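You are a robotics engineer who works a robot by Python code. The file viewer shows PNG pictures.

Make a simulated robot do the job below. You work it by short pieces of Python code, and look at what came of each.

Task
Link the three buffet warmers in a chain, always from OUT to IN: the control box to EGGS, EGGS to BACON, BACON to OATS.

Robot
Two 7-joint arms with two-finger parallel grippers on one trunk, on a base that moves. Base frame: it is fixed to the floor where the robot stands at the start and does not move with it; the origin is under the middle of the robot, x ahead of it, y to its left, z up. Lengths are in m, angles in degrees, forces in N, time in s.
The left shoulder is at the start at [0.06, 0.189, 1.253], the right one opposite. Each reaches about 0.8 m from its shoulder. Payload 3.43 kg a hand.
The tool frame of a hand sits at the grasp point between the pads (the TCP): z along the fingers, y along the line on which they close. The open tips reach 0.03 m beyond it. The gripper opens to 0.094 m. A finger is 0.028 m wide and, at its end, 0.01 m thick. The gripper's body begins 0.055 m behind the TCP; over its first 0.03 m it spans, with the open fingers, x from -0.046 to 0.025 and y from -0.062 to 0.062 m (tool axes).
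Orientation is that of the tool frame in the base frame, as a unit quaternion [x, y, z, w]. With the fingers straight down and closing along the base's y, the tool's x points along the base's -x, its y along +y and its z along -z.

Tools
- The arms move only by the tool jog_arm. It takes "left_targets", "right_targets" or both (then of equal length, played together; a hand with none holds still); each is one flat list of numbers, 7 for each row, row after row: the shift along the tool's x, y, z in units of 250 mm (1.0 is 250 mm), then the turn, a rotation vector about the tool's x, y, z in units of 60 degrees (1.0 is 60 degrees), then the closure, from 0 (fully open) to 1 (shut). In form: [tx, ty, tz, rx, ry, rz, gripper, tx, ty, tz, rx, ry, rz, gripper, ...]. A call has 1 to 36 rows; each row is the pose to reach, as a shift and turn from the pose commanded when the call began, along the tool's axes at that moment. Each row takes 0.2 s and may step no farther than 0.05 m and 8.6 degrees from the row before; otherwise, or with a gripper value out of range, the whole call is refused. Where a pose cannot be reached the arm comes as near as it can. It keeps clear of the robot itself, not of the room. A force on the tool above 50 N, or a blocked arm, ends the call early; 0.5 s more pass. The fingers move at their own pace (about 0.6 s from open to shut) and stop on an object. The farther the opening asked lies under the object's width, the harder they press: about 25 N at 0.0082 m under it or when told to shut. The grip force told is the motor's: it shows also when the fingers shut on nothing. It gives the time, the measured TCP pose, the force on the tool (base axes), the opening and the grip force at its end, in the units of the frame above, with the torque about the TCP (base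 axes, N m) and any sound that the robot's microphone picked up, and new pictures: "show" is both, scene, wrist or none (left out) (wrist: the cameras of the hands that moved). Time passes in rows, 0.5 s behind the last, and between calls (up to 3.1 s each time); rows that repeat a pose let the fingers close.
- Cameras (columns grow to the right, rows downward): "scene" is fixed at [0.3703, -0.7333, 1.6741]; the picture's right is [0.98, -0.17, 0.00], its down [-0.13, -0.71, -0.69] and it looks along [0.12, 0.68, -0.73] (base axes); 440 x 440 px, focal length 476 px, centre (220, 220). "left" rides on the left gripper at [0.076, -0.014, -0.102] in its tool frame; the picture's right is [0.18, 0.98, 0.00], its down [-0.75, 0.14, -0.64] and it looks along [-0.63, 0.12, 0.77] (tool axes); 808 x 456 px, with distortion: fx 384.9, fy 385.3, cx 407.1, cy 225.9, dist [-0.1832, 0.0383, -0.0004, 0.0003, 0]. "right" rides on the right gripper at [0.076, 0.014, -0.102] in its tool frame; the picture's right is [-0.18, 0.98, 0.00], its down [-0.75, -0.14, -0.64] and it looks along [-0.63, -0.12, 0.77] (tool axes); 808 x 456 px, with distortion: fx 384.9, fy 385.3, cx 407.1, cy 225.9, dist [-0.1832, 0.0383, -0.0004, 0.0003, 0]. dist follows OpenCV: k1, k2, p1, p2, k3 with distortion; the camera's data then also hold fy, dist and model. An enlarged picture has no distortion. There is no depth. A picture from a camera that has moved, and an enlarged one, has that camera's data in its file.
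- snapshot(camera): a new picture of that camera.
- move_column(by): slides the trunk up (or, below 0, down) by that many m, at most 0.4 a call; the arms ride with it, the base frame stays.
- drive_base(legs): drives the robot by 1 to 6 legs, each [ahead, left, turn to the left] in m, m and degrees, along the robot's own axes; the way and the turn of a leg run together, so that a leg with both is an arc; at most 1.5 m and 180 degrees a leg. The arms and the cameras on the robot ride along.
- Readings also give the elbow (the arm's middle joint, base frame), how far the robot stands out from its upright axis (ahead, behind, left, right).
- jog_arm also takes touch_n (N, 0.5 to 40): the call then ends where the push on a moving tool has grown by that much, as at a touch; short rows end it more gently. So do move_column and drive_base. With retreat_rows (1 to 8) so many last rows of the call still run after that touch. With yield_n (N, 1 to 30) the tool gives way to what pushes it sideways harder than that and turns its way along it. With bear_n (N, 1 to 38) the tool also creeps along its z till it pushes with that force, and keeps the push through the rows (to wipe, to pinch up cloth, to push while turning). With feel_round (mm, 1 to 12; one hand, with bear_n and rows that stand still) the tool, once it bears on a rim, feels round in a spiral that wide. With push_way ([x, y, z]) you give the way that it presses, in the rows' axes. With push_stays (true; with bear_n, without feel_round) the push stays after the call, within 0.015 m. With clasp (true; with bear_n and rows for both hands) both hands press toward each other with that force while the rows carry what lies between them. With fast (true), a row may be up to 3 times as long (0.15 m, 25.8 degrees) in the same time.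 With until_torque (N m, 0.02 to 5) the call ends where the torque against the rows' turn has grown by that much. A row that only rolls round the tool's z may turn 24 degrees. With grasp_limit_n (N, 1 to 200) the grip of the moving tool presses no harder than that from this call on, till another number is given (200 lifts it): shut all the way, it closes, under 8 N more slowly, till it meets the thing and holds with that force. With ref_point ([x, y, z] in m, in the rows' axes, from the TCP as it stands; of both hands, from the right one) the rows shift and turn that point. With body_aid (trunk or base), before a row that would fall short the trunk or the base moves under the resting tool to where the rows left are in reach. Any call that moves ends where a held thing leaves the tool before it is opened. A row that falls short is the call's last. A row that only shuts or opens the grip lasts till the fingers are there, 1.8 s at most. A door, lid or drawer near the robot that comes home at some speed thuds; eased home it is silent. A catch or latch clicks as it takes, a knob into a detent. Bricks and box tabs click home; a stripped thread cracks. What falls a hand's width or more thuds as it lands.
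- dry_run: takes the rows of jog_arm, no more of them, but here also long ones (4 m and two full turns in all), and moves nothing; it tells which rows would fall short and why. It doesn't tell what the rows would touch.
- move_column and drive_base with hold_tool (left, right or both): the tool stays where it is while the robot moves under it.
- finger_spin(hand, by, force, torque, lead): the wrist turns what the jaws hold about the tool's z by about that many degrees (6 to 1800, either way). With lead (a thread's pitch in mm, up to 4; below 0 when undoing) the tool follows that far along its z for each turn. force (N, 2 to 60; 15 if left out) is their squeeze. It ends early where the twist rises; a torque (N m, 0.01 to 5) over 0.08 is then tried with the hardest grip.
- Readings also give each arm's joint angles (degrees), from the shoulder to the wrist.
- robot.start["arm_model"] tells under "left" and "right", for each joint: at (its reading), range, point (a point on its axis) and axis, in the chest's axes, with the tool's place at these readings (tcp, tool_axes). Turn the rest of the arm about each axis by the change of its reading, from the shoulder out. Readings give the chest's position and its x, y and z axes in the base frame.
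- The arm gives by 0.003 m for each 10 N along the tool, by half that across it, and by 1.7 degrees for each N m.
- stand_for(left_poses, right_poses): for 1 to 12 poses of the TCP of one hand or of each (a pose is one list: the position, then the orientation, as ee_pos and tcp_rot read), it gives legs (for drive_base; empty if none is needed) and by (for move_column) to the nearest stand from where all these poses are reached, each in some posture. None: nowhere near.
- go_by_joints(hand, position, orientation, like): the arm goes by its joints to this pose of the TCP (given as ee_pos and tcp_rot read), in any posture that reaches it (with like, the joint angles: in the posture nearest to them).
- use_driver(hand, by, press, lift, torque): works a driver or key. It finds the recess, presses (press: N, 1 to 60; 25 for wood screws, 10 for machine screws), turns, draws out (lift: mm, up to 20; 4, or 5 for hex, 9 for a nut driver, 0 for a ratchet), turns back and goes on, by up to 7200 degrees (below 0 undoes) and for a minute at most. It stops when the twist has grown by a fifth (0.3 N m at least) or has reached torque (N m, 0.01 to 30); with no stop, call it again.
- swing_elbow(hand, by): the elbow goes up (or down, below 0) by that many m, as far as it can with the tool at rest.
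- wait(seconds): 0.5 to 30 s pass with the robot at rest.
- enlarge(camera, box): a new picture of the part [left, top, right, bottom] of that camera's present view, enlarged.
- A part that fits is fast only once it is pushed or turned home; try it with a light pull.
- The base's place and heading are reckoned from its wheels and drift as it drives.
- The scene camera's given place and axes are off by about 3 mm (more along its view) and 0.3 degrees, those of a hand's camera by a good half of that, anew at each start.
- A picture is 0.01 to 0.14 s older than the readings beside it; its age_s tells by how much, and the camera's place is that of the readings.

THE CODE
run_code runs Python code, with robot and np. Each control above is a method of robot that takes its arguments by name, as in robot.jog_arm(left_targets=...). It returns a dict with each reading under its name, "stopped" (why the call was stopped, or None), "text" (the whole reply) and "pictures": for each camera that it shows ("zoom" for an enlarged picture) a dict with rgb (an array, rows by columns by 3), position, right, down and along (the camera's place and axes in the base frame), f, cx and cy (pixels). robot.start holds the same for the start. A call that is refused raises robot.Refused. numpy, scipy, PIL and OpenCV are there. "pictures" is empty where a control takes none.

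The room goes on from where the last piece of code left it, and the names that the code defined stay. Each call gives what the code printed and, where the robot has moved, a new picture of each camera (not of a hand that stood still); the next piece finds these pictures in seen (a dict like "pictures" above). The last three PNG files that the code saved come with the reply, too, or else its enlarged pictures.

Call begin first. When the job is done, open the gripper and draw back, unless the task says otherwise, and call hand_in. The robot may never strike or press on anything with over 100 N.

Request:
begin()

```text
The code runs in /workdir/runs/start0.
t: 0.0
left_ee_pos: [0.4086, 0.2213, 1.0993]
left_tcp_rot: [0.0, 1.0, 0.001, -0.001]
left_wrist_force: [0.2, 0.1, 0.4]
left_moment: [0.02, 0.01, 0.01]
left_width: 0.0939
left_grip_force: 0.1
left_joint angles: [5.5, 17.4, 18.9, 110.0, 0.0, 33.6, -5.5]
left_elbow: [0.2288, 0.2001, 1.5119]
right_ee_pos: [0.2614, -0.3575, 1.1645]
right_tcp_rot: [0.0, 1.0, 0.001, -0.001]
right_wrist_force: [0.8, 0.1, 0.1]
right_moment: [-0.01, 0.03, 0.01]
right_width: 0.0937
right_grip_force: 0.0
right_joint angles: [40.0, 0.8, 10.3, 130.5, 0.0, 38.4, -40.0]
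right_elbow: [0.1096, -0.2307, 1.5597]
trunk travel left (down, up): [-0.825, 0.165]
robot x, y, heading: [-0.0024, 0.0004, -0.0]
stands out: [0.454, 0.23, 0.284, 0.42]
chest position: [0.002, -0.0006, 1.2516]
chest axes: [[1.0, 0.0, -0.001], [0.0, 1.0, 0.0003], [0.001, -0.0003, 1.0]]
at 0 s; pictures: scene, right, left
```

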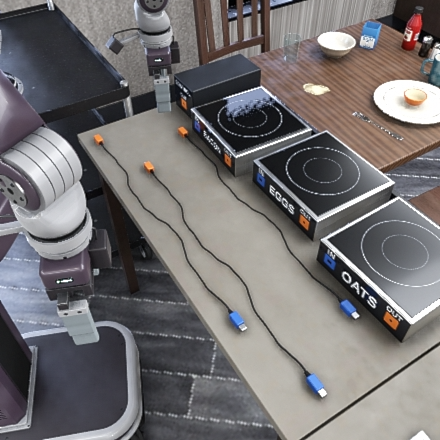

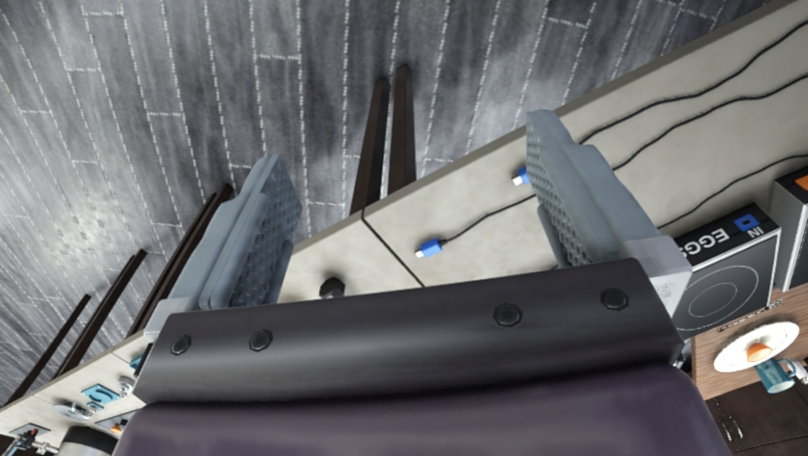

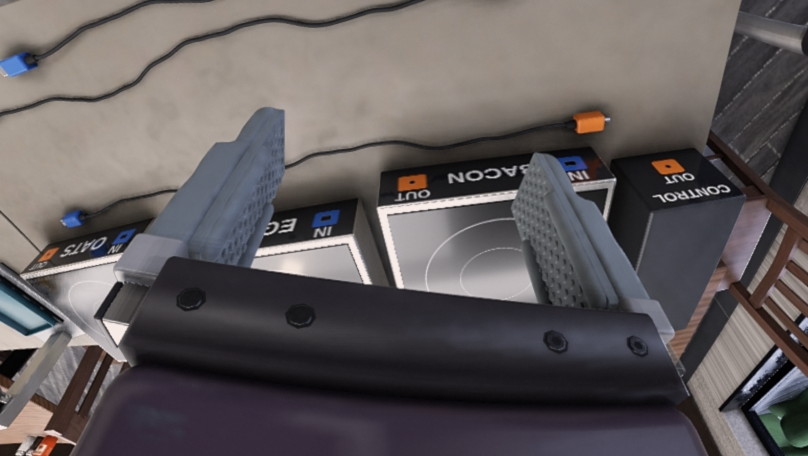

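```python
import json
from PIL import Image
print(robot.start.keys())
for k,v in robot.start['pictures'].items():
    print(k,{a:b for a,b in v.items() if a!='rgb'})
print(robot.start['arm_model'])
r=robot.enlarge(camera='scene',box=[70,40,290,260])
r=robot.enlarge(camera='scene',box=[220,120,440,340])
r=robot.enlarge(camera='scene',box=[200,260,380,440])
```

```text
dict_keys(['stopped', 'text', 't', 'left_ee_pos', 'left_tcp_rot', 'left_wrist_force', 'left_moment', 'left_width', 'left_grip_force', 'left_joint angles', 'left_elbow', 'right_ee_pos', 'right_tcp_rot', 'right_wrist_force', 'right_moment', 'right_width', 'right_grip_force', 'right_joint angles', 'right_elbow', 'trunk travel left (down, up)', 'robot x, y, heading', 'stands out', 'chest position', 'chest axes', 'pictures', 'arm_model'])
scene {'position': array([ 0.3703, -0.7333,  1.6741]), 'right': array([ 0.9848, -0.1735,  0.    ]), 'down': array([-0.1258, -0.7143, -0.6885]), 'along': array([ 0.1194,  0.678 , -0.7253]), 'f': 476.0, 'cx': 220.0, 'cy': 220.0, 'age_s': 0.128}
right {'position': array([ 0.1857, -0.3433,  1.2678]), 'right': array([ 1.843e-01,  9.828e-01, -2.000e-04]), 'down': array([ 0.7546, -0.1414,  0.6408]), 'along': array([ 0.6298, -0.1183, -0.7677]), 'f': 384.9, 'cx': 407.1, 'cy': 225.9, 'fy': 385.3, 'dist': array([-0.1832,  0.0383, -0.0004,  0.0003,  0.    ]), 'model': 'radial', 'age_s': 0.035}
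left {'position': array([0.332 , 0.2069, 1.2019]), 'right': array([-1.845e-01,  9.828e-01,  3.000e-04]), 'down': array([0.7534, 0.1413, 0.6423]), 'along': array([ 0.6312,  0.1187, -0.7665]), 'f': 384.9, 'cx': 407.1, 'cy': 225.9, 'fy': 385.3, 'dist': array([-0.1832,  0.0383, -0.0004,  0.0003,  0.    ]), 'model': 'radial', 'age_s': 0.043}
{'left': {'at': [5.46, 17.44, 18.87, 110.03, -0.01, 33.65, -5.46], 'range': [[-129.0, 129.0], [-18.0, 155.0], [-26.0, 95.0], [2.0, 147.0], [-164.0, 164.0], [-115.0, 55.0], [-172.0, 172.0]], 'point': [[0.0589, 0.1892, -0.0996], [0.0588, 0.1892, 0.0004], [0.106, 0.1938, 0.1519], [0.2273, 0.2054, 0.2594], [0.3038, 0.2127, 0.2067], [0.4054, 0.2224, 0.0537], [0.4055, 0.2224, -0.0163]], 'axis': [[-0.001, 0.0003, 1.0], [-0.0952, 0.9955, -0.0004], [-0.0952, 0.9955, -0.0004], [-0.0952, 0.9955, -0.0004], [-0.5525, -0.0525, 0.8319], [-0.0951, 0.9955, -0.0003], [-0.0011, 0.0002, 1.0]], 'slides': [False, False, False, False, False, False, False], 'tcp': [0.4057, 0.2223, -0.1513], 'tool_axes': [[-1.0, 0.0001, -0.0011], [0.0001, 1.0, -0.0002], [0.0011, -0.0002, -1.0]]}, 'right': {'at': [40.05, 0.81, 10.31, 130.51, -0.01, 38.39, -40.05], 'range': [[-129.0, 129.0], [-18.0, 155.0], [-26.0, 95.0], [2.0, 147.0], [-164.0, 164.0], [-115.0, 55.0], [-172.0, 172.0]], 'point': [[0.0589, -0.1885, -0.0995], [0.0588, -0.1885, 0.0005], [0.0603, -0.1899, 0.1593], [0.1097, -0.2314, 0.3084], [0.1717, -0.2835, 0.2622], [0.2592, -0.357, 0.1181], [0.2593, -0.357, 0.0481]], 'axis': [[0.001, -0.0003, -1.0], [0.6435, 0.7655, 0.0004], [0.6435, 0.7655, 0.0004], [0.6435, 0.7655, 0.0004], [0.476, -0.3997, -0.7834], [0.6433, 0.7656, 0.0003], [0.0008, -0.0003, -1.0]], 'slides': [False, False, False, False, False, False, False], 'tcp': [0.2594, -0.3571, -0.0869], 'tool_axes': [[-1.0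, -0.0001, -0.0008], [-0.0001, 1.0, -0.0003], [0.0008, -0.0003, -1.0]]}}
at 0 s; pictures: 002_zoom.png, 003_zoom.png, 004_zoom.png
```

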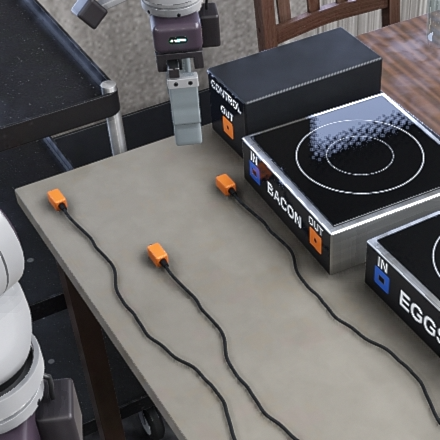

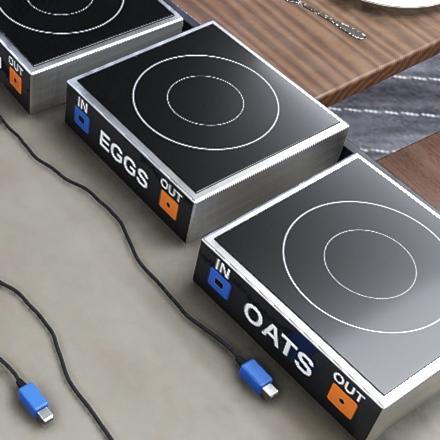

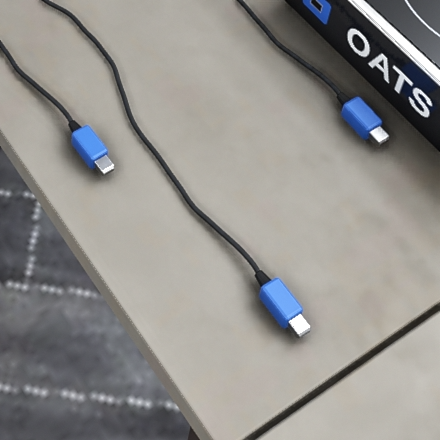

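```python
import cv2
from scipy.spatial.transform import Rotation as Rot
np.set_printoptions(precision=4,suppress=True,linewidth=150)
def ray(c,u,v):
    if 'dist' in c and c['dist'] is not None:
        K=np.array([[c['f'],0,c['cx']],[0,c.get('fy',c['f']),c['cy']],[0,0,1.]])
        p=cv2.undistortPointsIter(np.array([[[u,v]]],float),K,np.array(c['dist'],float),None,None,(cv2.TERM_CRITERIA_COUNT|cv2.TERM_CRITERIA_EPS,100,1e-9))[0,0]
        x,y=p
    else:
        x=(u-c['cx'])/c['f'];y=(v-c['cy'])/c.get('fy',c['f'])
    d=np.array(c['right'])*x+np.array(c['down'])*y+np.array(c['along'])
    return np.array(c['position'],float),d/np.linalg.norm(d)
def proj(c,P):
    d=np.array(P,float)-c['position']
    x,y,z=d@c['right'],d@c['down'],d@c['along']
    x/=z;y/=z
    if 'dist' in c and c['dist'] is not None:
        k1,k2,p1,p2,k3=c['dist'];r2=x*x+y*y;s=1+k1*r2+k2*r2*r2+k3*r2**3
        x,y=x*s+2*p1*x*y+p2*(r2+2*x*x),y*s+p1*(r2+2*y*y)+2*p2*x*y
    return np.array([c['cx']+c['f']*x,c['cy']+c.get('fy',c['f'])*y])
def tri(*obs):
    A=np.zeros((3,3));b=np.zeros(3);rs=[]
    for c,u,v in obs:
        o,d=ray(c,u,v);M=np.eye(3)-np.outer(d,d);A+=M;b+=M@o;rs.append((o,M))
    P=np.linalg.solve(A,b)
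    return P,[round(float(np.linalg.norm(M@(P-o))),4) for o,M in rs]
def onz(c,u,v,z):
    o,d=ray(c,u,v);return o+d*(z-o[2])/d[2]
def onplane(c,u,v,p,n):
    o,d=ray(c,u,v);return o+d*((np.array(p)-o)@n)/(d@n)
S=robot.start['pictures']
sc,L0,R0=S['scene'],S['left'],S['right']
print('ctrl out',tri((sc,70+228/2,40+129/2),(L0,667,166)))
print('bacon in',tri((sc,70+255/2,40+173/2),(L0,571,163)))
print('bacon out',tri((sc,70+315/2,40+240/2),(L0,412,183)))
print('eggs in',tri((sc,70+381/2,40+279/2),(L0,326,218),(R0,746,223)))
print('oats in',tri((sc,220+219/2,120+284/2),(L0,123,237)))
print('oats out',tri((sc,220+341/2,120+401/2),(L0,46,255)))
print('orange3',tri((sc,70+226/2,40+184/2),(L0,590,122)))
print('blue3',tri((sc,220+255/2,120+375/2),(L0,73,219)))
print('blue2',tri((sc,200+281*180/440,260+300*180/440),(R0,431,248)))
print('blue1',tri((sc,200+89*180/440,260+145*180/440),(L0,17,64)))
r=robot.enlarge(camera='left',box=[520,80,760,240])
print({a:b for a,b in r['pictures']['zoom'].items() if a!='rgb'}, r['pictures']['zoom']['rgb'].shape)
r=robot.enlarge(camera='left',box=[0,20,120,100])
r=robot.enlarge(camera='right',box=[380,210,480,280])
```

```text
ctrl out (array([0.4802, 0.5401, 0.8502]), [0.0018, 0.0018])
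bacon in (array([0.5053, 0.4234, 0.8467]), [0.0021, 0.0021])
bacon out (array([0.5642, 0.2563, 0.8472]), [0.0015, 0.0015])
eggs in (array([0.6371, 0.1634, 0.8408]), [0.0056, 0.0015, 0.0055])
oats in (array([ 0.7232, -0.1259,  0.8426]), [0.0013, 0.0013])
oats out (array([ 0.7934, -0.2911,  0.8447]), [0.0013, 0.0013])
orange3 (array([0.4626, 0.4362, 0.8237]), [0.0019, 0.0019])
blue3 (array([ 0.7306, -0.2313,  0.8176]), [0.0017, 0.0017])
blue2 (array([ 0.6109, -0.3809,  0.8178]), [0.0039, 0.0039])
blue1 (array([ 0.4952, -0.2174,  0.8166]), [0.0006, 0.0006])
{'position': array([0.332 , 0.2069, 1.2019]), 'right': array([-0.1845,  0.9828,  0.0003]), 'down': array([0.7534, 0.1413, 0.6423]), 'along': array([ 0.6312,  0.1187, -0.7665]), 'f': 894.3, 'cx': -233.0, 'cy': 415.4, 'age_s': 0.043} (455, 808, 3)
at 0 s; pictures: 005_zoom.png, 006_zoom.png, 007_zoom.png
```

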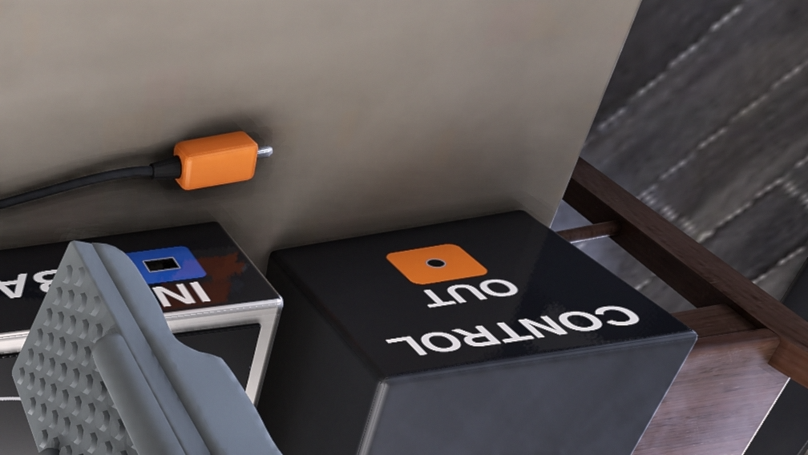

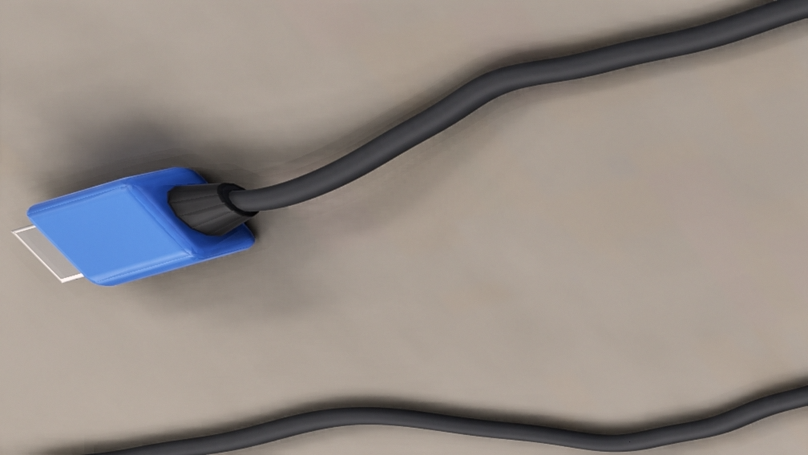

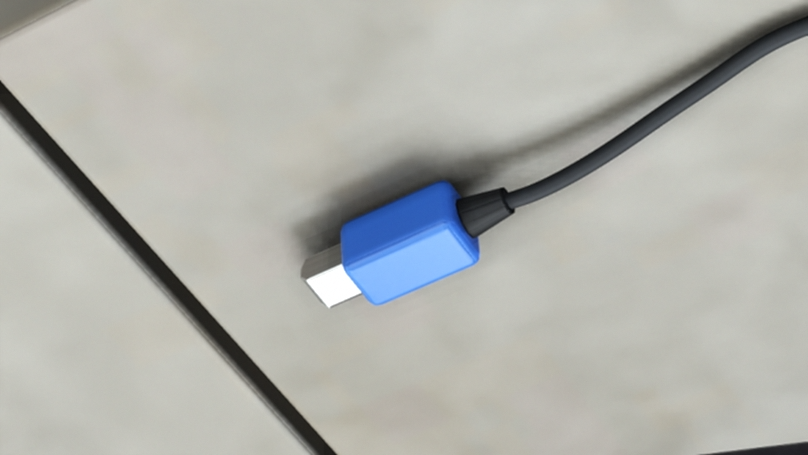

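```python
th=np.radians(20.6);U=np.array([np.cos(th),np.sin(th),0]);V=np.array([-np.sin(th),np.cos(th),0]);Z=np.array([0,0,1.])
def uvz(P): return np.array([P@U,P@V,P[2]])
for n,p,z in [('corner',(79,135),.81),('edge',(298,440),.81),('seam',(311,438),.81),('seam2',(440,383),.81),('leg',(133,292),0),('o1',(99,138),.82),('o2',(148,167),.82),('o3',(183,131),.82),('b1',(238,321),.82),('b2',(316,385),.82),('b3',(350,309),.82),('base',(140,380),.25),('base',(125,325),.25),('cart',(127,80),.85),('cart',(0,122),.85),('eggs out',(220+169/2,120+204/2),.845)]:
    P=onz(sc,*p,z);print(n,P,uvz(P))
r=robot.enlarge(camera='scene',box=[0,200,240,440])
r=robot.enlarge(camera='scene',box=[0,0,220,220])
```

```text
corner [0.1553 0.496  0.81  ] [0.3199 0.4097 0.81  ]
edge [ 0.5547 -0.4688  0.81  ] [ 0.3542 -0.634   0.81  ]
seam [ 0.5779 -0.4695  0.81  ] [ 0.3758 -0.6428  0.81  ]
seam2 [ 0.8482 -0.4157  0.81  ] [ 0.6477 -0.6876  0.81  ]
leg [0.2096 0.4811 0.    ] [0.3655 0.3766 0.    ]
o1 [0.2165 0.4565 0.82  ] [0.3633 0.3512 0.82  ]
o2 [0.3498 0.2987 0.82  ] [0.4326 0.1566 0.82  ]
o3 [0.4653 0.4479 0.82  ] [0.5932 0.2555 0.82  ]
b1 [ 0.4977 -0.2237  0.82  ] [ 0.3871 -0.3845  0.82  ]
b2 [ 0.6134 -0.383   0.82  ] [ 0.4395 -0.5743  0.82  ]
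b3 [ 0.7352 -0.2362  0.82  ] [ 0.6051 -0.4798  0.82  ]
base [ 0.2387 -0.0381  0.25  ] [ 0.2101 -0.1196  0.25  ]
base [0.2    0.1678 0.25  ] [0.2463 0.0867 0.25  ]
cart [0.3135 0.72   0.85  ] [0.5468 0.5637 0.85  ]
cart [-0.0673  0.5451  0.85  ] [0.1288 0.5339 0.85  ]
eggs out [0.7047 0.0002 0.845 ] [ 0.6597 -0.2478  0.845 ]
at 0 s; pictures: 008_zoom.png, 009_zoom.png
```

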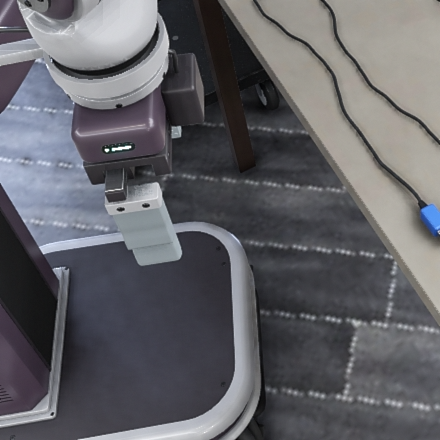

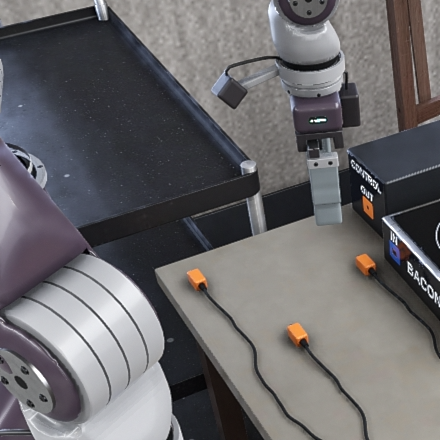

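```python
th=np.radians(22.5);U=np.array([np.cos(th),np.sin(th),0]);V=np.array([-np.sin(th),np.cos(th),0])
B=np.stack([U,V,Z],1)   # work frame -> base
def W(u,v,z): return B@np.array([u,v,z],float)
def uvz(P): return B.T@np.array(P,float)
ST=dict(robot.start)
GR={'left':0.,'right':0.}
def upd(r):
    for k,v in r.items():
        if k not in('pictures',): ST[k]=v
    return r
def pose(h): return np.array(ST[h+'_ee_pos'],float),Rot.from_quat(ST[h+'_tcp_rot'])
R0d=Rot.from_quat([0,1,0,0])
def ori(yaw=0,tilt=0,roll=0):
    # yaw: heading of tool -x relative to U ; tilt: fingers lean forward; roll about heading
    return Rot.from_euler('z',np.degrees(th)+yaw,degrees=True)*Rot.from_euler('x',roll,degrees=True)*Rot.from_euler('y',-tilt,degrees=True)*R0d
def ytr(R):
    M=Rot.from_euler('z',-th)*R*R0d.inv()
    a=M.as_euler('ZXY',degrees=True)
    return np.array([a[0],-a[2],a[1]])
def rep(r=None,hs=('left','right')):
    if r is not None:
        if r.get('stopped'): print('STOPPED:',r['stopped'])
        for l in r['text'].split('\n'):
            k=l.split(':')[0]
            if k not in r and not l.startswith('at ') : print('  |',l)
        for k in r:
            if k not in robot.start: print('  |',k,r[k])
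    for h in hs:
        p,R=pose(h)
        print(h,'uvz',uvz(p),'ytr',ytr(R).round(1),'F',(B.T@np.array(ST[h+'_wrist_force'])).round(1),'M',(B.T@np.array(ST[h+'_moment'])).round(2),'w',ST[h+'_width'],'g',ST[h+'_grip_force'],'q',ST[h+'_joint angles'])
def rows_for(h,wps,g=None,step=0.04,astep=7.5,hold=0,n=None):
    p0,Ra=pose(h);pc,Rc=p0,Ra;rows=[]
    g=GR[h] if g is None else g
    for p,R in wps:
        p=pc if p is None else np.array(p,float);R=Rc if R is None else R
        rv=(Rc.inv()*R).as_rotvec()
        k=n or max(1,int(np.ceil(max(np.linalg.norm(p-pc)/step,np.degrees(np.linalg.norm(rv))/astep))))
        for i in range(1,k+1):
            pi=pc+(p-pc)*i/k;Ri=Rc*Rot.from_rotvec(rv*i/k)
            rows.append(list(Ra.inv().apply(pi-p0)/0.25)+list(np.degrees((Ra.inv()*Ri).as_rotvec())/60)+[g])
        pc,Rc=p,R
    rows+= [rows[-1]]*hold
    return rows
def flat(rows): return [float(x) for r in rows for x in r]
def move(h,p=None,R=None,g=None,wps=None,step=0.04,astep=7.5,hold=0,show=None,quiet=False,**kw):
    rows=rows_for(h,wps or [(p,R)],g,step,astep,hold)
    assert len(rows)<=36,len(rows)
    if g is not None: GR[h]=g
    a={h+'_targets':flat(rows)};a.update(kw)
    if show: a['show']=show
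    r=upd(robot.jog_arm(**a))
    if not quiet or r.get('stopped'): rep(r,(h,))
    return r
def dry(h,p=None,R=None,wps=None,**kw):
    rows=rows_for(h,wps or [(p,R)],**kw)
    r=robot.dry_run(**{h+'_targets':flat(rows)});print(r['text']);return r
r=upd(robot.drive_base(legs=[[0,0,22.5],[0.08,0,0]]))
print(r['text']);rep(r)
```

```text
t: 2.9
left_ee_pos: [0.3673, 0.3903, 1.1003]
left_tcp_rot: [-0.194, 0.981, 0.0, 0.0]
left_wrist_force: [-0.9, 0.0, 1.2]
left_moment: [0.04, 0.0, 0.01]
left_width: 0.0939
left_grip_force: 0.0
left_joint angles: [5.4, 17.3, 18.8, 110.1, 0.0, 33.7, -5.4]
left_elbow: [0.2051, 0.3048, 1.5113]
right_ee_pos: [0.4521, -0.2016, 1.1636]
right_tcp_rot: [-0.194, 0.981, 0.0, -0.002]
right_wrist_force: [0.0, 0.1, 0.2]
right_moment: [0.01, -0.03, -0.03]
right_width: 0.0937
right_grip_force: 0.0
right_joint angles: [40.1, 0.8, 10.3, 130.5, 0.0, 38.5, -40.1]
right_elbow: [0.2622, -0.1451, 1.5636]
trunk travel left (down, up): [-0.825, 0.165]
robot x, y, heading: [0.073, 0.0302, 22.2]
stands out: [0.454, 0.26, 0.284, 0.42]
chest position: [0.076, 0.0304, 1.253]
chest axes: [[0.9248, 0.3804, -0.0016], [-0.3804, 0.9248, 0.0003], [0.0016, 0.0004, 1.0]]
left uvz [0.4887 0.22   1.1003] ytr [-0.1 -0.   0. ] F [-0.8  0.3  1.2] M [ 0.04 -0.02  0.01] w 0.0939 g 0.0 q [5.4, 17.3, 18.8, 110.1, 0.0, 33.7, -5.4]
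right uvz [ 0.3405 -0.3593  1.1636] ytr [-0.1 -0.2  0. ] F [0.  0.1 0.2] M [-0.   -0.03 -0.03] w 0.0937 g 0.0 q [40.1, 0.8, 10.3, 130.5, 0.0, 38.5, -40.1]
at 3 s; pictures: scene, right, left
```

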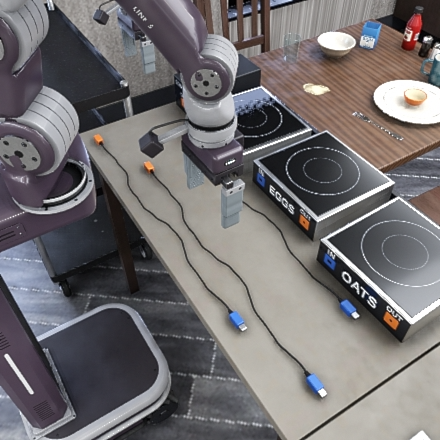

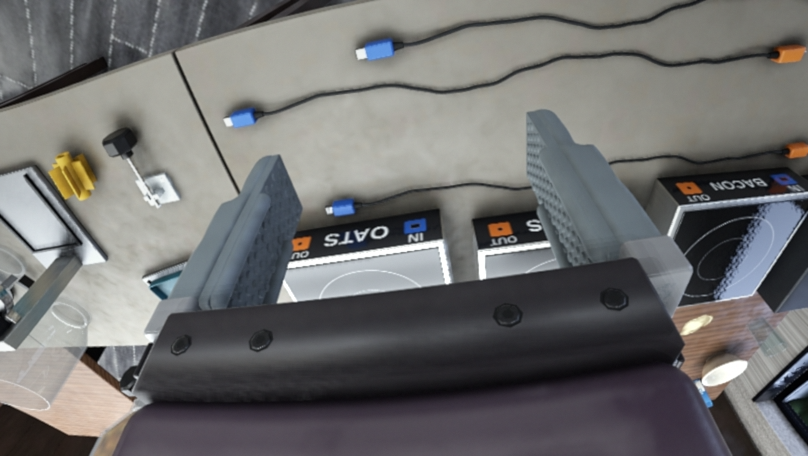

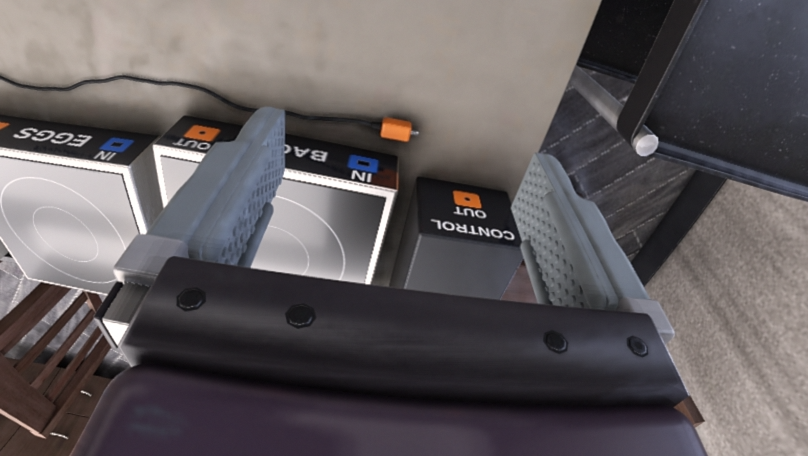

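```python
V0={k:v for k,v in seen.items()}
move('left',W(0.53,0.30,0.93),ori(0,25))
move('right',W(0.53,-0.10,0.93),ori(0,25))
def zoom(cam,P,half=40):
    c=robot.snapshot(camera=cam)['pictures'][cam]
    x,y=proj(c,P);H,Wd=c['rgb'].shape[:2]
    hx=half*Wd/H
    x=min(max(x,hx),Wd-hx);y=min(max(y,half),H-half)
    return robot.enlarge(camera=cam,box=[int(round(a)) for a in (x-hx,y-half,x+hx,y+half)])['pictures']['zoom']
z1=zoom('left',[0.4802,0.5401,0.848],50)
z2=zoom('right',[0.6371,0.1634,0.845],50)
```

```text
| left joints allow a turn about the tool's z of [90.0, -350.0]
left uvz [0.5279 0.3025 0.9317] ytr [ 0.1 24.7  0. ] F [-0.4 -0.7 -0.2] M [-0.01  0.    0.01] w 0.0939 g 0.0 q [20.7, 6.7, 95.6, 50.1, 63.8, 9.5, -82.3]
  | right joints allow a turn about the tool's z of [270.0, -170.0]
right uvz [ 0.528  -0.0981  0.9325] ytr [ 0.1 24.8 -0.1] F [-0.  -0.6 -0.2] M [0.04 0.05 0.02] w 0.0937 g 0.2 q [-16.8, 16.6, 74.2, 72.2, 46.0, -9.8, -30.5]
at 7 s; pictures: scene, right, left, 015_zoom.png, 017_zoom.png
```

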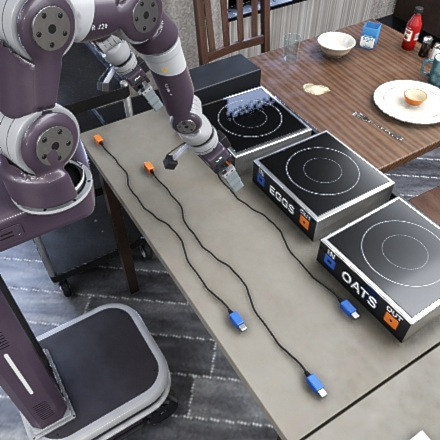

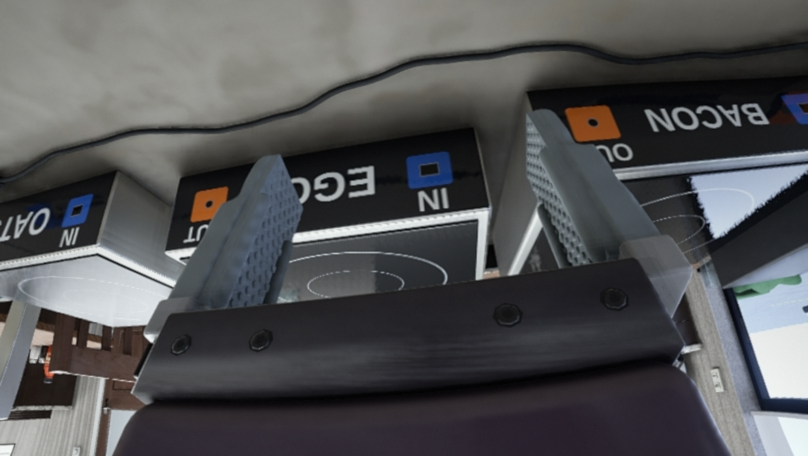

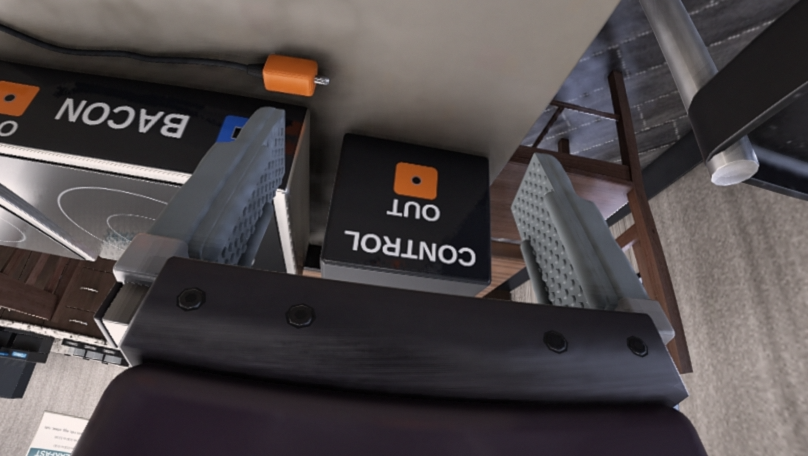

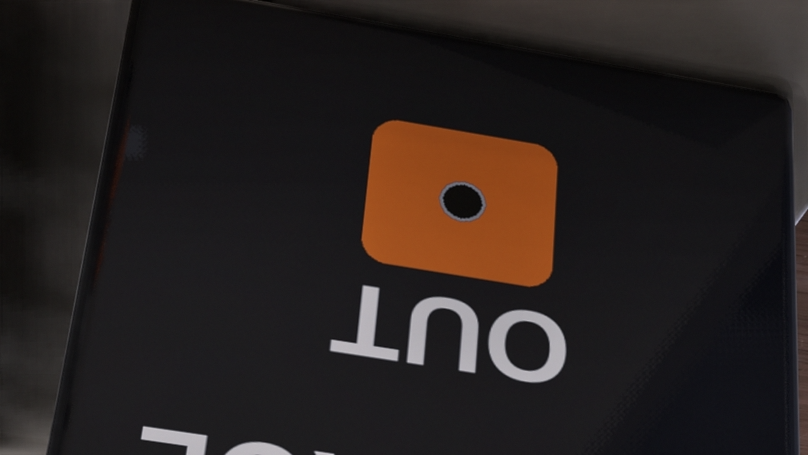

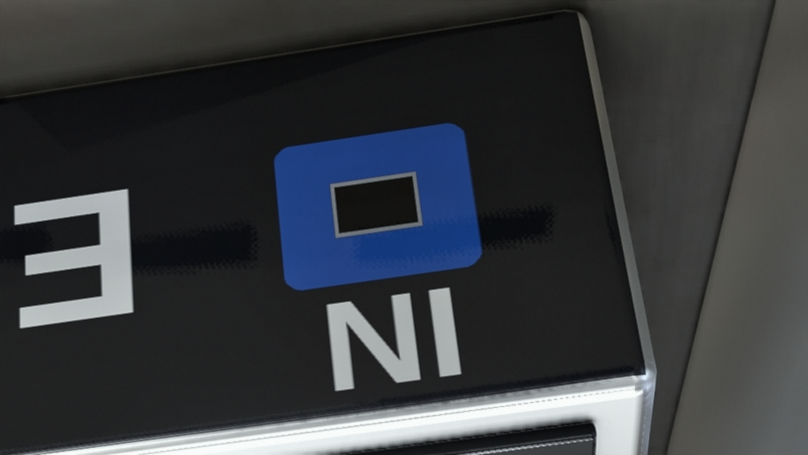

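```python
V1={k:v for k,v in seen.items()}
r=upd(robot.move_column(by=-0.13,hold_tool='both'));print(r['text']);rep(r)
z3=zoom('left',W(0.596,0.245,0.82),40)
z4=zoom('right',W(0.62,0.024,0.845),50)
```

```text
t: 8.9
left_ee_pos: [0.3735, 0.4805, 0.932]
left_tcp_rot: [-0.191, 0.958, 0.041, 0.211]
left_wrist_force: [0.6, 0.6, 0.2]
left_moment: [0.0, 0.0, -0.01]
left_width: 0.0939
left_grip_force: 0.0
left_joint angles: [20.6, 6.0, 95.0, 51.4, 64.5, 9.4, -83.0]
left_elbow: [0.1795, 0.3388, 1.3441]
right_ee_pos: [0.5269, 0.1127, 0.9326]
right_tcp_rot: [-0.193, 0.957, 0.041, 0.21]
right_wrist_force: [-0.8, -0.3, -0.3]
right_moment: [-0.01, -0.02, -0.03]
right_width: 0.0937
right_grip_force: 0.1
right_joint angles: [-16.8, 15.4, 75.5, 71.1, 50.0, -9.1, -34.7]
right_elbow: [0.3578, 0.0047, 1.3622]
right hand out of reach, approached as far as the arm can: row 1
trunk travel left (down, up): [-0.821, 0.169]
robot x, y, heading: [0.0728, 0.0301, 22.2]
stands out: [0.477, 0.26, 0.365, 0.27]
chest position: [0.0739, 0.0308, 1.2487]
chest axes: [[0.9248, 0.3804, -0.0014], [-0.3804, 0.9248, -0.0006], [0.0011, 0.0011, 1.0]]
  | right hand out of reach, approached as far as the arm can row 1
left uvz [0.5289 0.301  0.932 ] ytr [ 0.  24.8 -0.1] F [0.8 0.3 0.2] M [ 0.    0.   -0.01] w 0.0939 g 0.0 q [20.6, 6.0, 95.0, 51.4, 64.5, 9.4, -83.0]
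right uvz [ 0.5299 -0.0975  0.9326] ytr [ 0.3 24.7 -0.1] F [-0.9  0.  -0.3] M [-0.02 -0.01 -0.03] w 0.0937 g 0.1 q [-16.8, 15.4, 75.5, 71.1, 50.0, -9.1, -34.7]
at 9 s; pictures: scene, 021_zoom.png, 023_zoom.png
```

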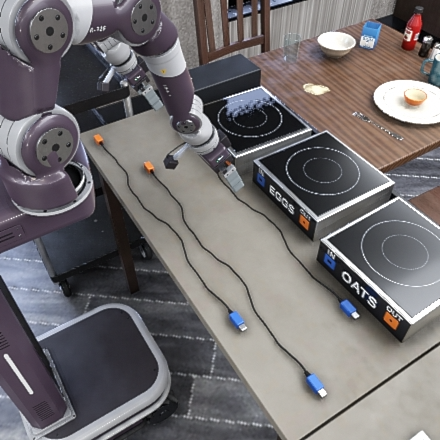

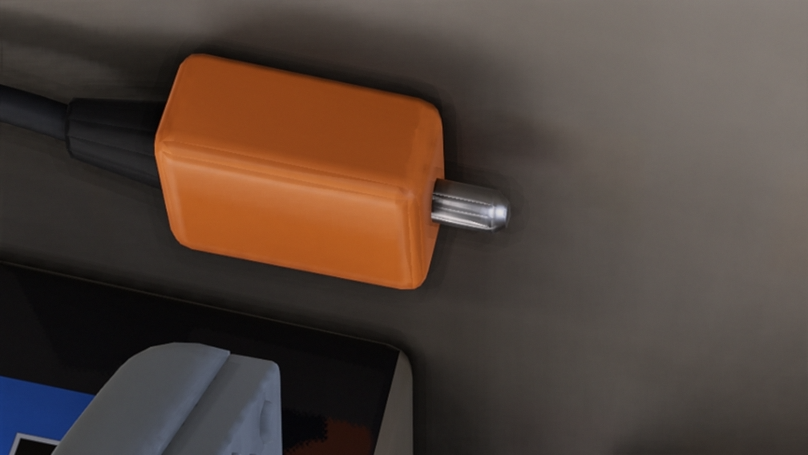

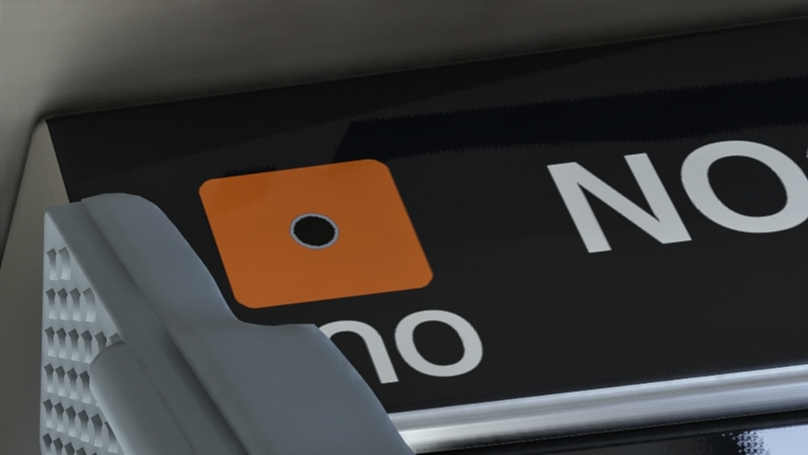

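```python
AM=robot.start['arm_model']
def fk(h,q):
    m=AM[h];p=np.array(m['tcp']);Rm=np.array(m['tool_axes']).T
    pts=[np.array(x) for x in m['point']]
    for i in range(6,-1,-1):
        a=np.array(m['axis'][i]);a=a/np.linalg.norm(a)
        Ri=Rot.from_rotvec(a*np.radians(q[i]-m['at'][i])).as_matrix()
        p=pts[i]+Ri@(p-pts[i]);Rm=Ri@Rm
    return p,Rm
C=np.array(ST['chest axes']).T
for h in('left','right'):
    p,Rm=fk(h,ST[h+'_joint angles']);print(C@p+ST['chest position'],ST[h+'_ee_pos'])
move('left',W(0.50,0.28,1.08),ori(0,5))
move('right',W(0.50,-0.15,1.08),ori(0,5))
r=upd(robot.move_column(by=-0.12));rep(r);print(ST['chest position'])
```

```text
[0.3716 0.4801 0.9327] [0.3735, 0.4805, 0.932]
[0.5253 0.1114 0.9324] [0.5269, 0.1127, 0.9326]
  | left joints allow a turn about the tool's z of [150.0, -190.0]
left uvz [0.4981 0.278  1.0783] ytr [0.  5.3 0.3] F [-0.3 -1.  -0.5] M [0.02 0.01 0.02] w 0.0939 g 0.0 q [14.9, 14.4, 34.6, 100.2, 2.3, 25.5, -16.8]
  | right hand out of reach, approached as far as the arm can row 3 (row 3: the arm can't take that pose from this posture; short by 0.019 m and 2.0 degrees)
  | right joints allow a turn about the tool's z of [300.0, -90.0]
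right uvz [ 0.5101 -0.1309  1.026 ] ytr [ 0.1 12.9 -0. ] F [-0.3  0.6 -1.1] M [0.02 0.   0.01] w 0.0937 g 0.0 q [-10.3, 47.1, -11.0, 131.5, 80.7, -2.2, -70.8]
left uvz [0.4986 0.2803 0.9606] ytr [0.  5.1 0.3] F [-0.4 -0.   0.3] M [ 0.01 -0.01 -0.01] w 0.0939 g 0.1 q [14.9, 14.7, 34.1, 100.4, 2.4, 25.7, -16.9]
right uvz [ 0.5088 -0.1305  0.9047] ytr [ 0.1 12.7  0. ] F [ 0.5 -0.1 -0.2] M [ 0.03  0.01 -0.03] w 0.0937 g 0.1 q [-10.3, 47.0, -10.9, 131.5, 84.3, -2.2, -74.4]
[0.0741, 0.0312, 1.147]
at 14 s; pictures: scene, right, left
```

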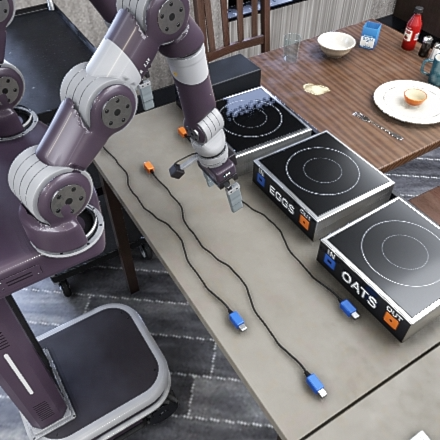

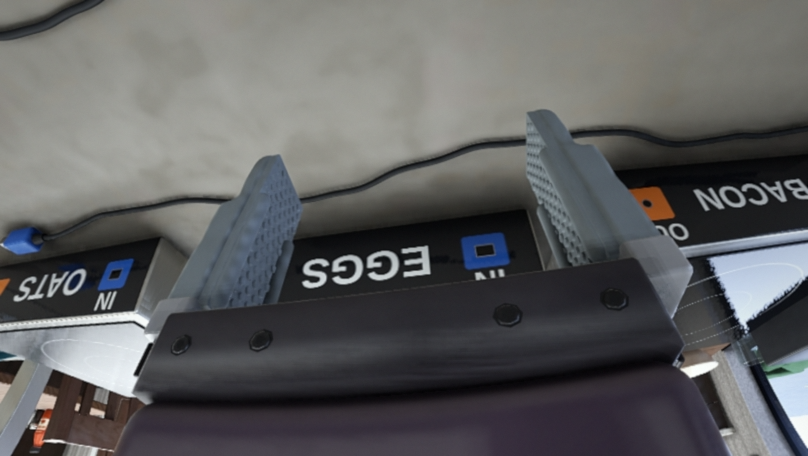

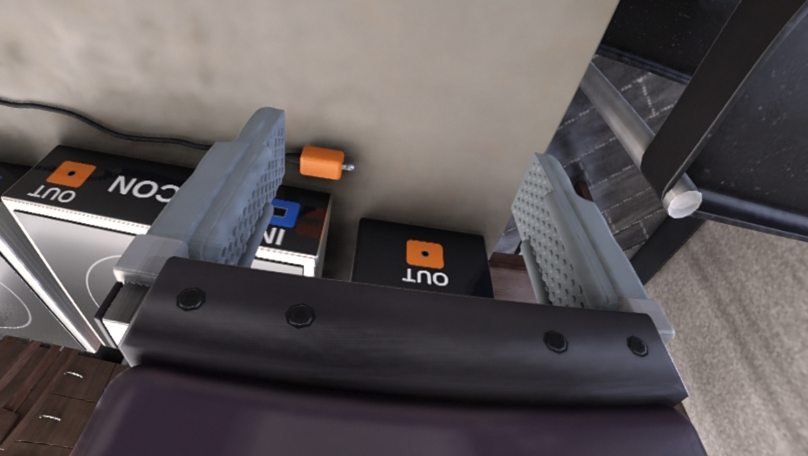

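```python
V2={k:v for k,v in seen.items()}
_move=move
def move(h,p=None,R=None,strict=True,**kw):
    r=_move(h,p,R,**kw)
    if strict and ('out of reach' in r['text'] or (r.get('stopped') and 'touch_n' not in kw)): 
        print(r['text']);raise RuntimeError('fell short/stopped')
    return r
r=upd(robot.move_column(by=0.15));rep(r)
r=upd(robot.go_by_joints(hand='right',position=list(W(0.48,-0.20,1.12)),orientation=list(ori(0,0).as_quat()),like=[0,15,35,100,0,30,0]));rep(r)
print(ST['chest position'])
```

```text
left uvz [0.5001 0.2805 1.1091] ytr [0.  5.1 0.3] F [0.1 0.7 0.1] M [-0.02  0.02 -0.03] w 0.0939 g 0.1 q [15.0, 14.7, 34.0, 100.5, 2.4, 25.6, -16.9]
right uvz [ 0.5113 -0.1306  1.0548] ytr [ 0.  12.7  0.1] F [ 0.1  0.1 -0.2] M [0.02 0.02 0.02] w 0.0937 g 0.0 q [-10.3, 47.2, -10.8, 131.3, 85.6, -2.2, -75.7]
left uvz [0.4982 0.2796 1.108 ] ytr [0.  5.2 0.3] F [0.  0.1 1.6] M [ 0.01 -0.    0.01] w 0.0939 g 0.0 q [15.0, 21.0, 17.0, 111.1, 2.4, 25.7, -16.9]
right uvz [ 0.4811 -0.1995  1.1206] ytr [-0.  -0.1  0. ] F [0.4 0.4 0.6] M [ 0.01 -0.   -0.02] w 0.0937 g 0.1 q [1.7, 40.8, -27.1, 136.4, 0.1, 30.0, -1.9]
[0.0757, 0.0318, 1.2749]
at 19 s; pictures: scene, right, left
```

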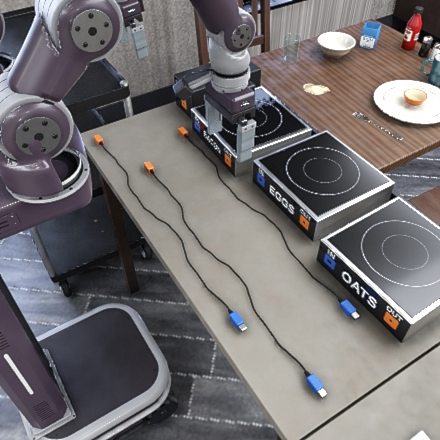

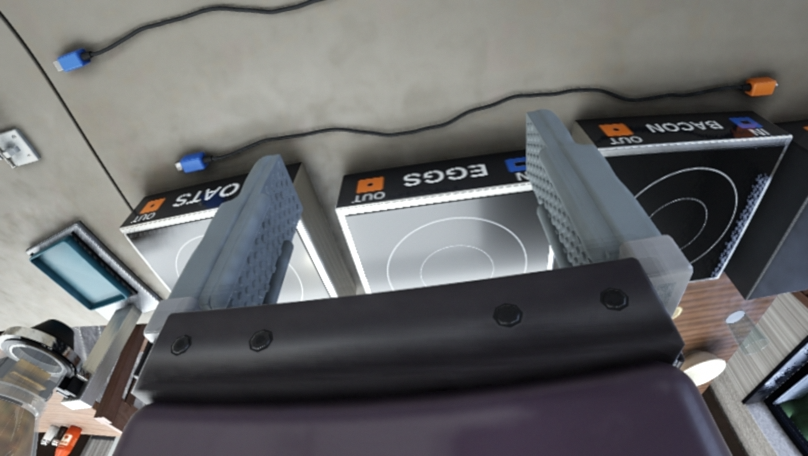

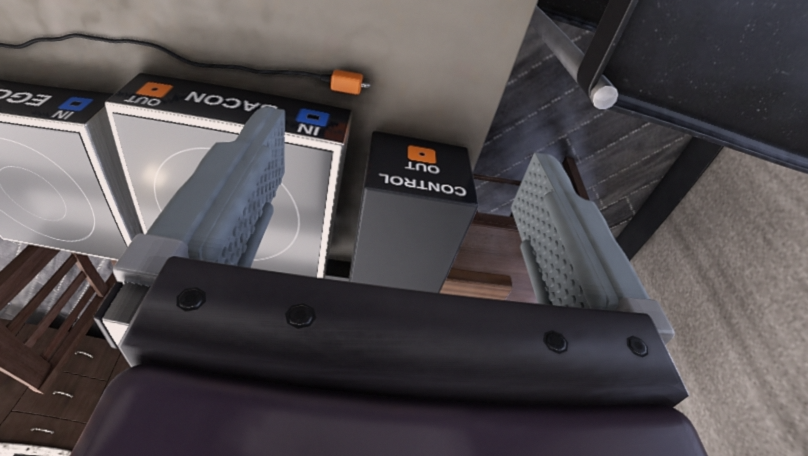

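```python
r=upd(robot.move_column(by=-0.15));rep(r);print(ST['chest position'])
from scipy import ndimage as ndi
SOCK={'c_out':W(.650,.315,.847),'b_in':W(.629,.198,.847),'b_out':W(.620,.021,.847),'e_in':W(.651,-.093,.845),'e_out':W(.651,-.27,.845),'o_in':W(.62,-.393,.845),'o_out':W(.622,-.572,.845)}
def cmask(rgb,col):
    hsv=cv2.cvtColor(np.ascontiguousarray(rgb),cv2.COLOR_RGB2HSV).astype(int);h,s,v=hsv[...,0],hsv[...,1],hsv[...,2]
    if col=='o': return (h>=4)&(h<=22)&(s>140)&(v>70)
    return (h>=102)&(h<=122)&(s>130)&(v>55)
def find_hole(c,col,P):
    m=cmask(c['rgb'],col);m=ndi.binary_opening(m,iterations=1)
    holes=ndi.binary_fill_holes(m)&~m
    lab,n=ndi.label(holes);best=None
    d=(np.array(P)-c['position'])@c['along'];s=c['f']/d
    for i in range(1,n+1):
        ys,xs=np.nonzero(lab==i);a=len(xs)/s/s*1e6
        if a<(8 if col=='o' else 35) or a>(70 if col=='o' else 200): continue
        e=np.hypot(*(np.array([xs.mean(),ys.mean()])-proj(c,P)))/s
        if e<0.02 and(best is None or e<best[0]): best=(e,xs.mean()+0.5,ys.mean()+0.5,a)
    return best
def zoomc(cam,c,P,half=40):
    x,y=proj(c,P);H,Wd=c['rgb'].shape[:2]
    hx=half*Wd/H
    x=min(max(x,hx),Wd-hx);y=min(max(y,half),H-half)
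    return robot.enlarge(camera=cam,box=[int(round(a)) for a in (x-hx,y-half,x+hx,y+half)])['pictures']['zoom']
OBS=[]
def survey(h,names=None):
    c=robot.snapshot(camera=h)['pictures'][h]
    for n in names or SOCK:
        P=SOCK[n]
        d=P-c['position']
        if d@c['along']<0.05 or d@c['along']/np.linalg.norm(d)<0.68: continue
        x,y=proj(c,P)
        if not(25<x<783 and 20<y<310): continue
        z=zoomc(h,c,P,45);b=find_hole(z,'o' if 'out' in n else 'b',P)
        if b: OBS.append((h,n,{k:v for k,v in z.items() if k!='rgb'},b[1],b[2]));print('   ',n,np.round(b,3))
survey('left');survey('right')
for (u,v,z),o in [((.52,.33,.95),(-25,0,0)),((.54,.20,.95),(25,5,0)),((.53,.14,.94),(0,10,0)),((.50,.10,.92),(-25,5,0)),((.50,.22,.90),(0,10,0))]:
    move('left',W(u,v,z),ori(*o),hold=2);survey('left')
```

```text
left uvz [0.4994 0.2803 0.9589] ytr [0.1 4.8 0.2] F [ 0.3  0.3 -1. ] M [ 0.01 -0.    0.02] w 0.0939 g 0.0 q [15.0, 21.3, 17.0, 110.7, 2.4, 26.0, -16.9]
right uvz [ 0.4785 -0.2005  0.9706] ytr [-0.  -0.1  0. ] F [0.1 0.8 0.1] M [ 0.03 -0.    0.  ] w 0.0937 g 0.1 q [1.7, 40.8, -27.1, 136.6, 0.1, 29.8, -2.0]
[0.0749, 0.0307, 1.1282]
    c_out [  0.007 443.131 221.498  33.634]
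    b_out [  0.007 386.875 221.218  38.703]
    b_out [  0.013 307.993 219.319  33.807]
    e_out [  0.009 380.904 185.105  34.958]
    o_out [  0.006 434.559 191.483  31.787]
  | left_mean force [-0.08, 0.18, 0.27]
  | right_mean force [-0.39, 0.09, -0.01]
  | left joints allow a turn about the tool's z of [120.0, -210.0]
left uvz [0.5196 0.328  0.952 ] ytr [-24.9   0.2   0. ] F [-0.1  0.1  0.4] M [-0.01  0.01  0.04] w 0.0939 g 0.1 q [20.5, 29.9, 14.2, 99.8, 0.0, 35.8, -45.3]
    c_out [  0.011 469.7   203.772  32.977]
    b_in [  0.008 456.194 187.691  94.991]
  | left_mean force [0.15, -0.33, -0.18]
  | right_mean force [0.31, 0.12, -0.03]
  | left joints allow a turn about the tool's z of [200.0, -140.0]
left uvz [0.5388 0.1994 0.9493] ytr [24.9  4.8  0.1] F [-1.1 -0.3 -0.1] M [-0.02  0.02 -0.03] w 0.0939 g 0.1 q [0.7, 26.5, 16.9, 103.3, -4.4, 29.0, 28.1]
    c_out [  0.    401.825 221.921  26.205]
    b_in [  0.003 420.46  211.782  88.304]
  | left_mean force [-0.21, -0.39, -0.19]
  | right_mean force [-0.3, -0.02, 0.32]
  | left joints allow a turn about the tool's z of [180.0, -160.0]
left uvz [0.5295 0.1408 0.9392] ytr [-0.2 10.2  0.2] F [-0.1  0.  -0.8] M [-0.01  0.03 -0.03] w 0.0939 g 0.1 q [-7.6, 23.3, 20.3, 108.5, -4.8, 17.8, 11.9]
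    b_in [  0.005 389.43  191.688  99.903]
    e_in [  0.007 448.949 210.615 128.026]
  | left_mean force [-0.45, -0.38, -0.21]
  | right_mean force [-0.18, 0.06, 0.09]
  | left joints allow a turn about the tool's z of [150.0, -180.0]
left uvz [0.5003 0.0998 0.9217] ytr [-25.    4.9  -0.1] F [-1.1 -0.3  0.3] M [-0.02  0.04  0.01] w 0.0939 g 0.0 q [-13.1, 25.1, 21.2, 108.7, 3.3, 20.0, -14.8]
    c_out [  0.004 446.556 203.953  43.449]
    b_out [  0.007 424.739 172.552  34.358]
  | left_mean force [-0.35, 1.02, -0.27]
  | right_mean force [0.25, 0.03, -0.24]
  | left joints allow a turn about the tool's z of [160.0, -190.0]
left uvz [0.501  0.2212 0.8992] ytr [ 0.2 10.1 -0.2] F [-0.3  0.4  1.2] M [0.05 0.03 0.01] w 0.0939 g 0.0 q [5.9, 23.8, 26.2, 112.1, 8.3, 7.7, -13.6]
    b_in [  0.007 428.133 174.058 122.383]
    b_out [  0.009 464.965 189.365  44.616]
at 30 s; pictures: scene, right, left, 065_zoom.png, 066_zoom.png, 067_zoom.png
```

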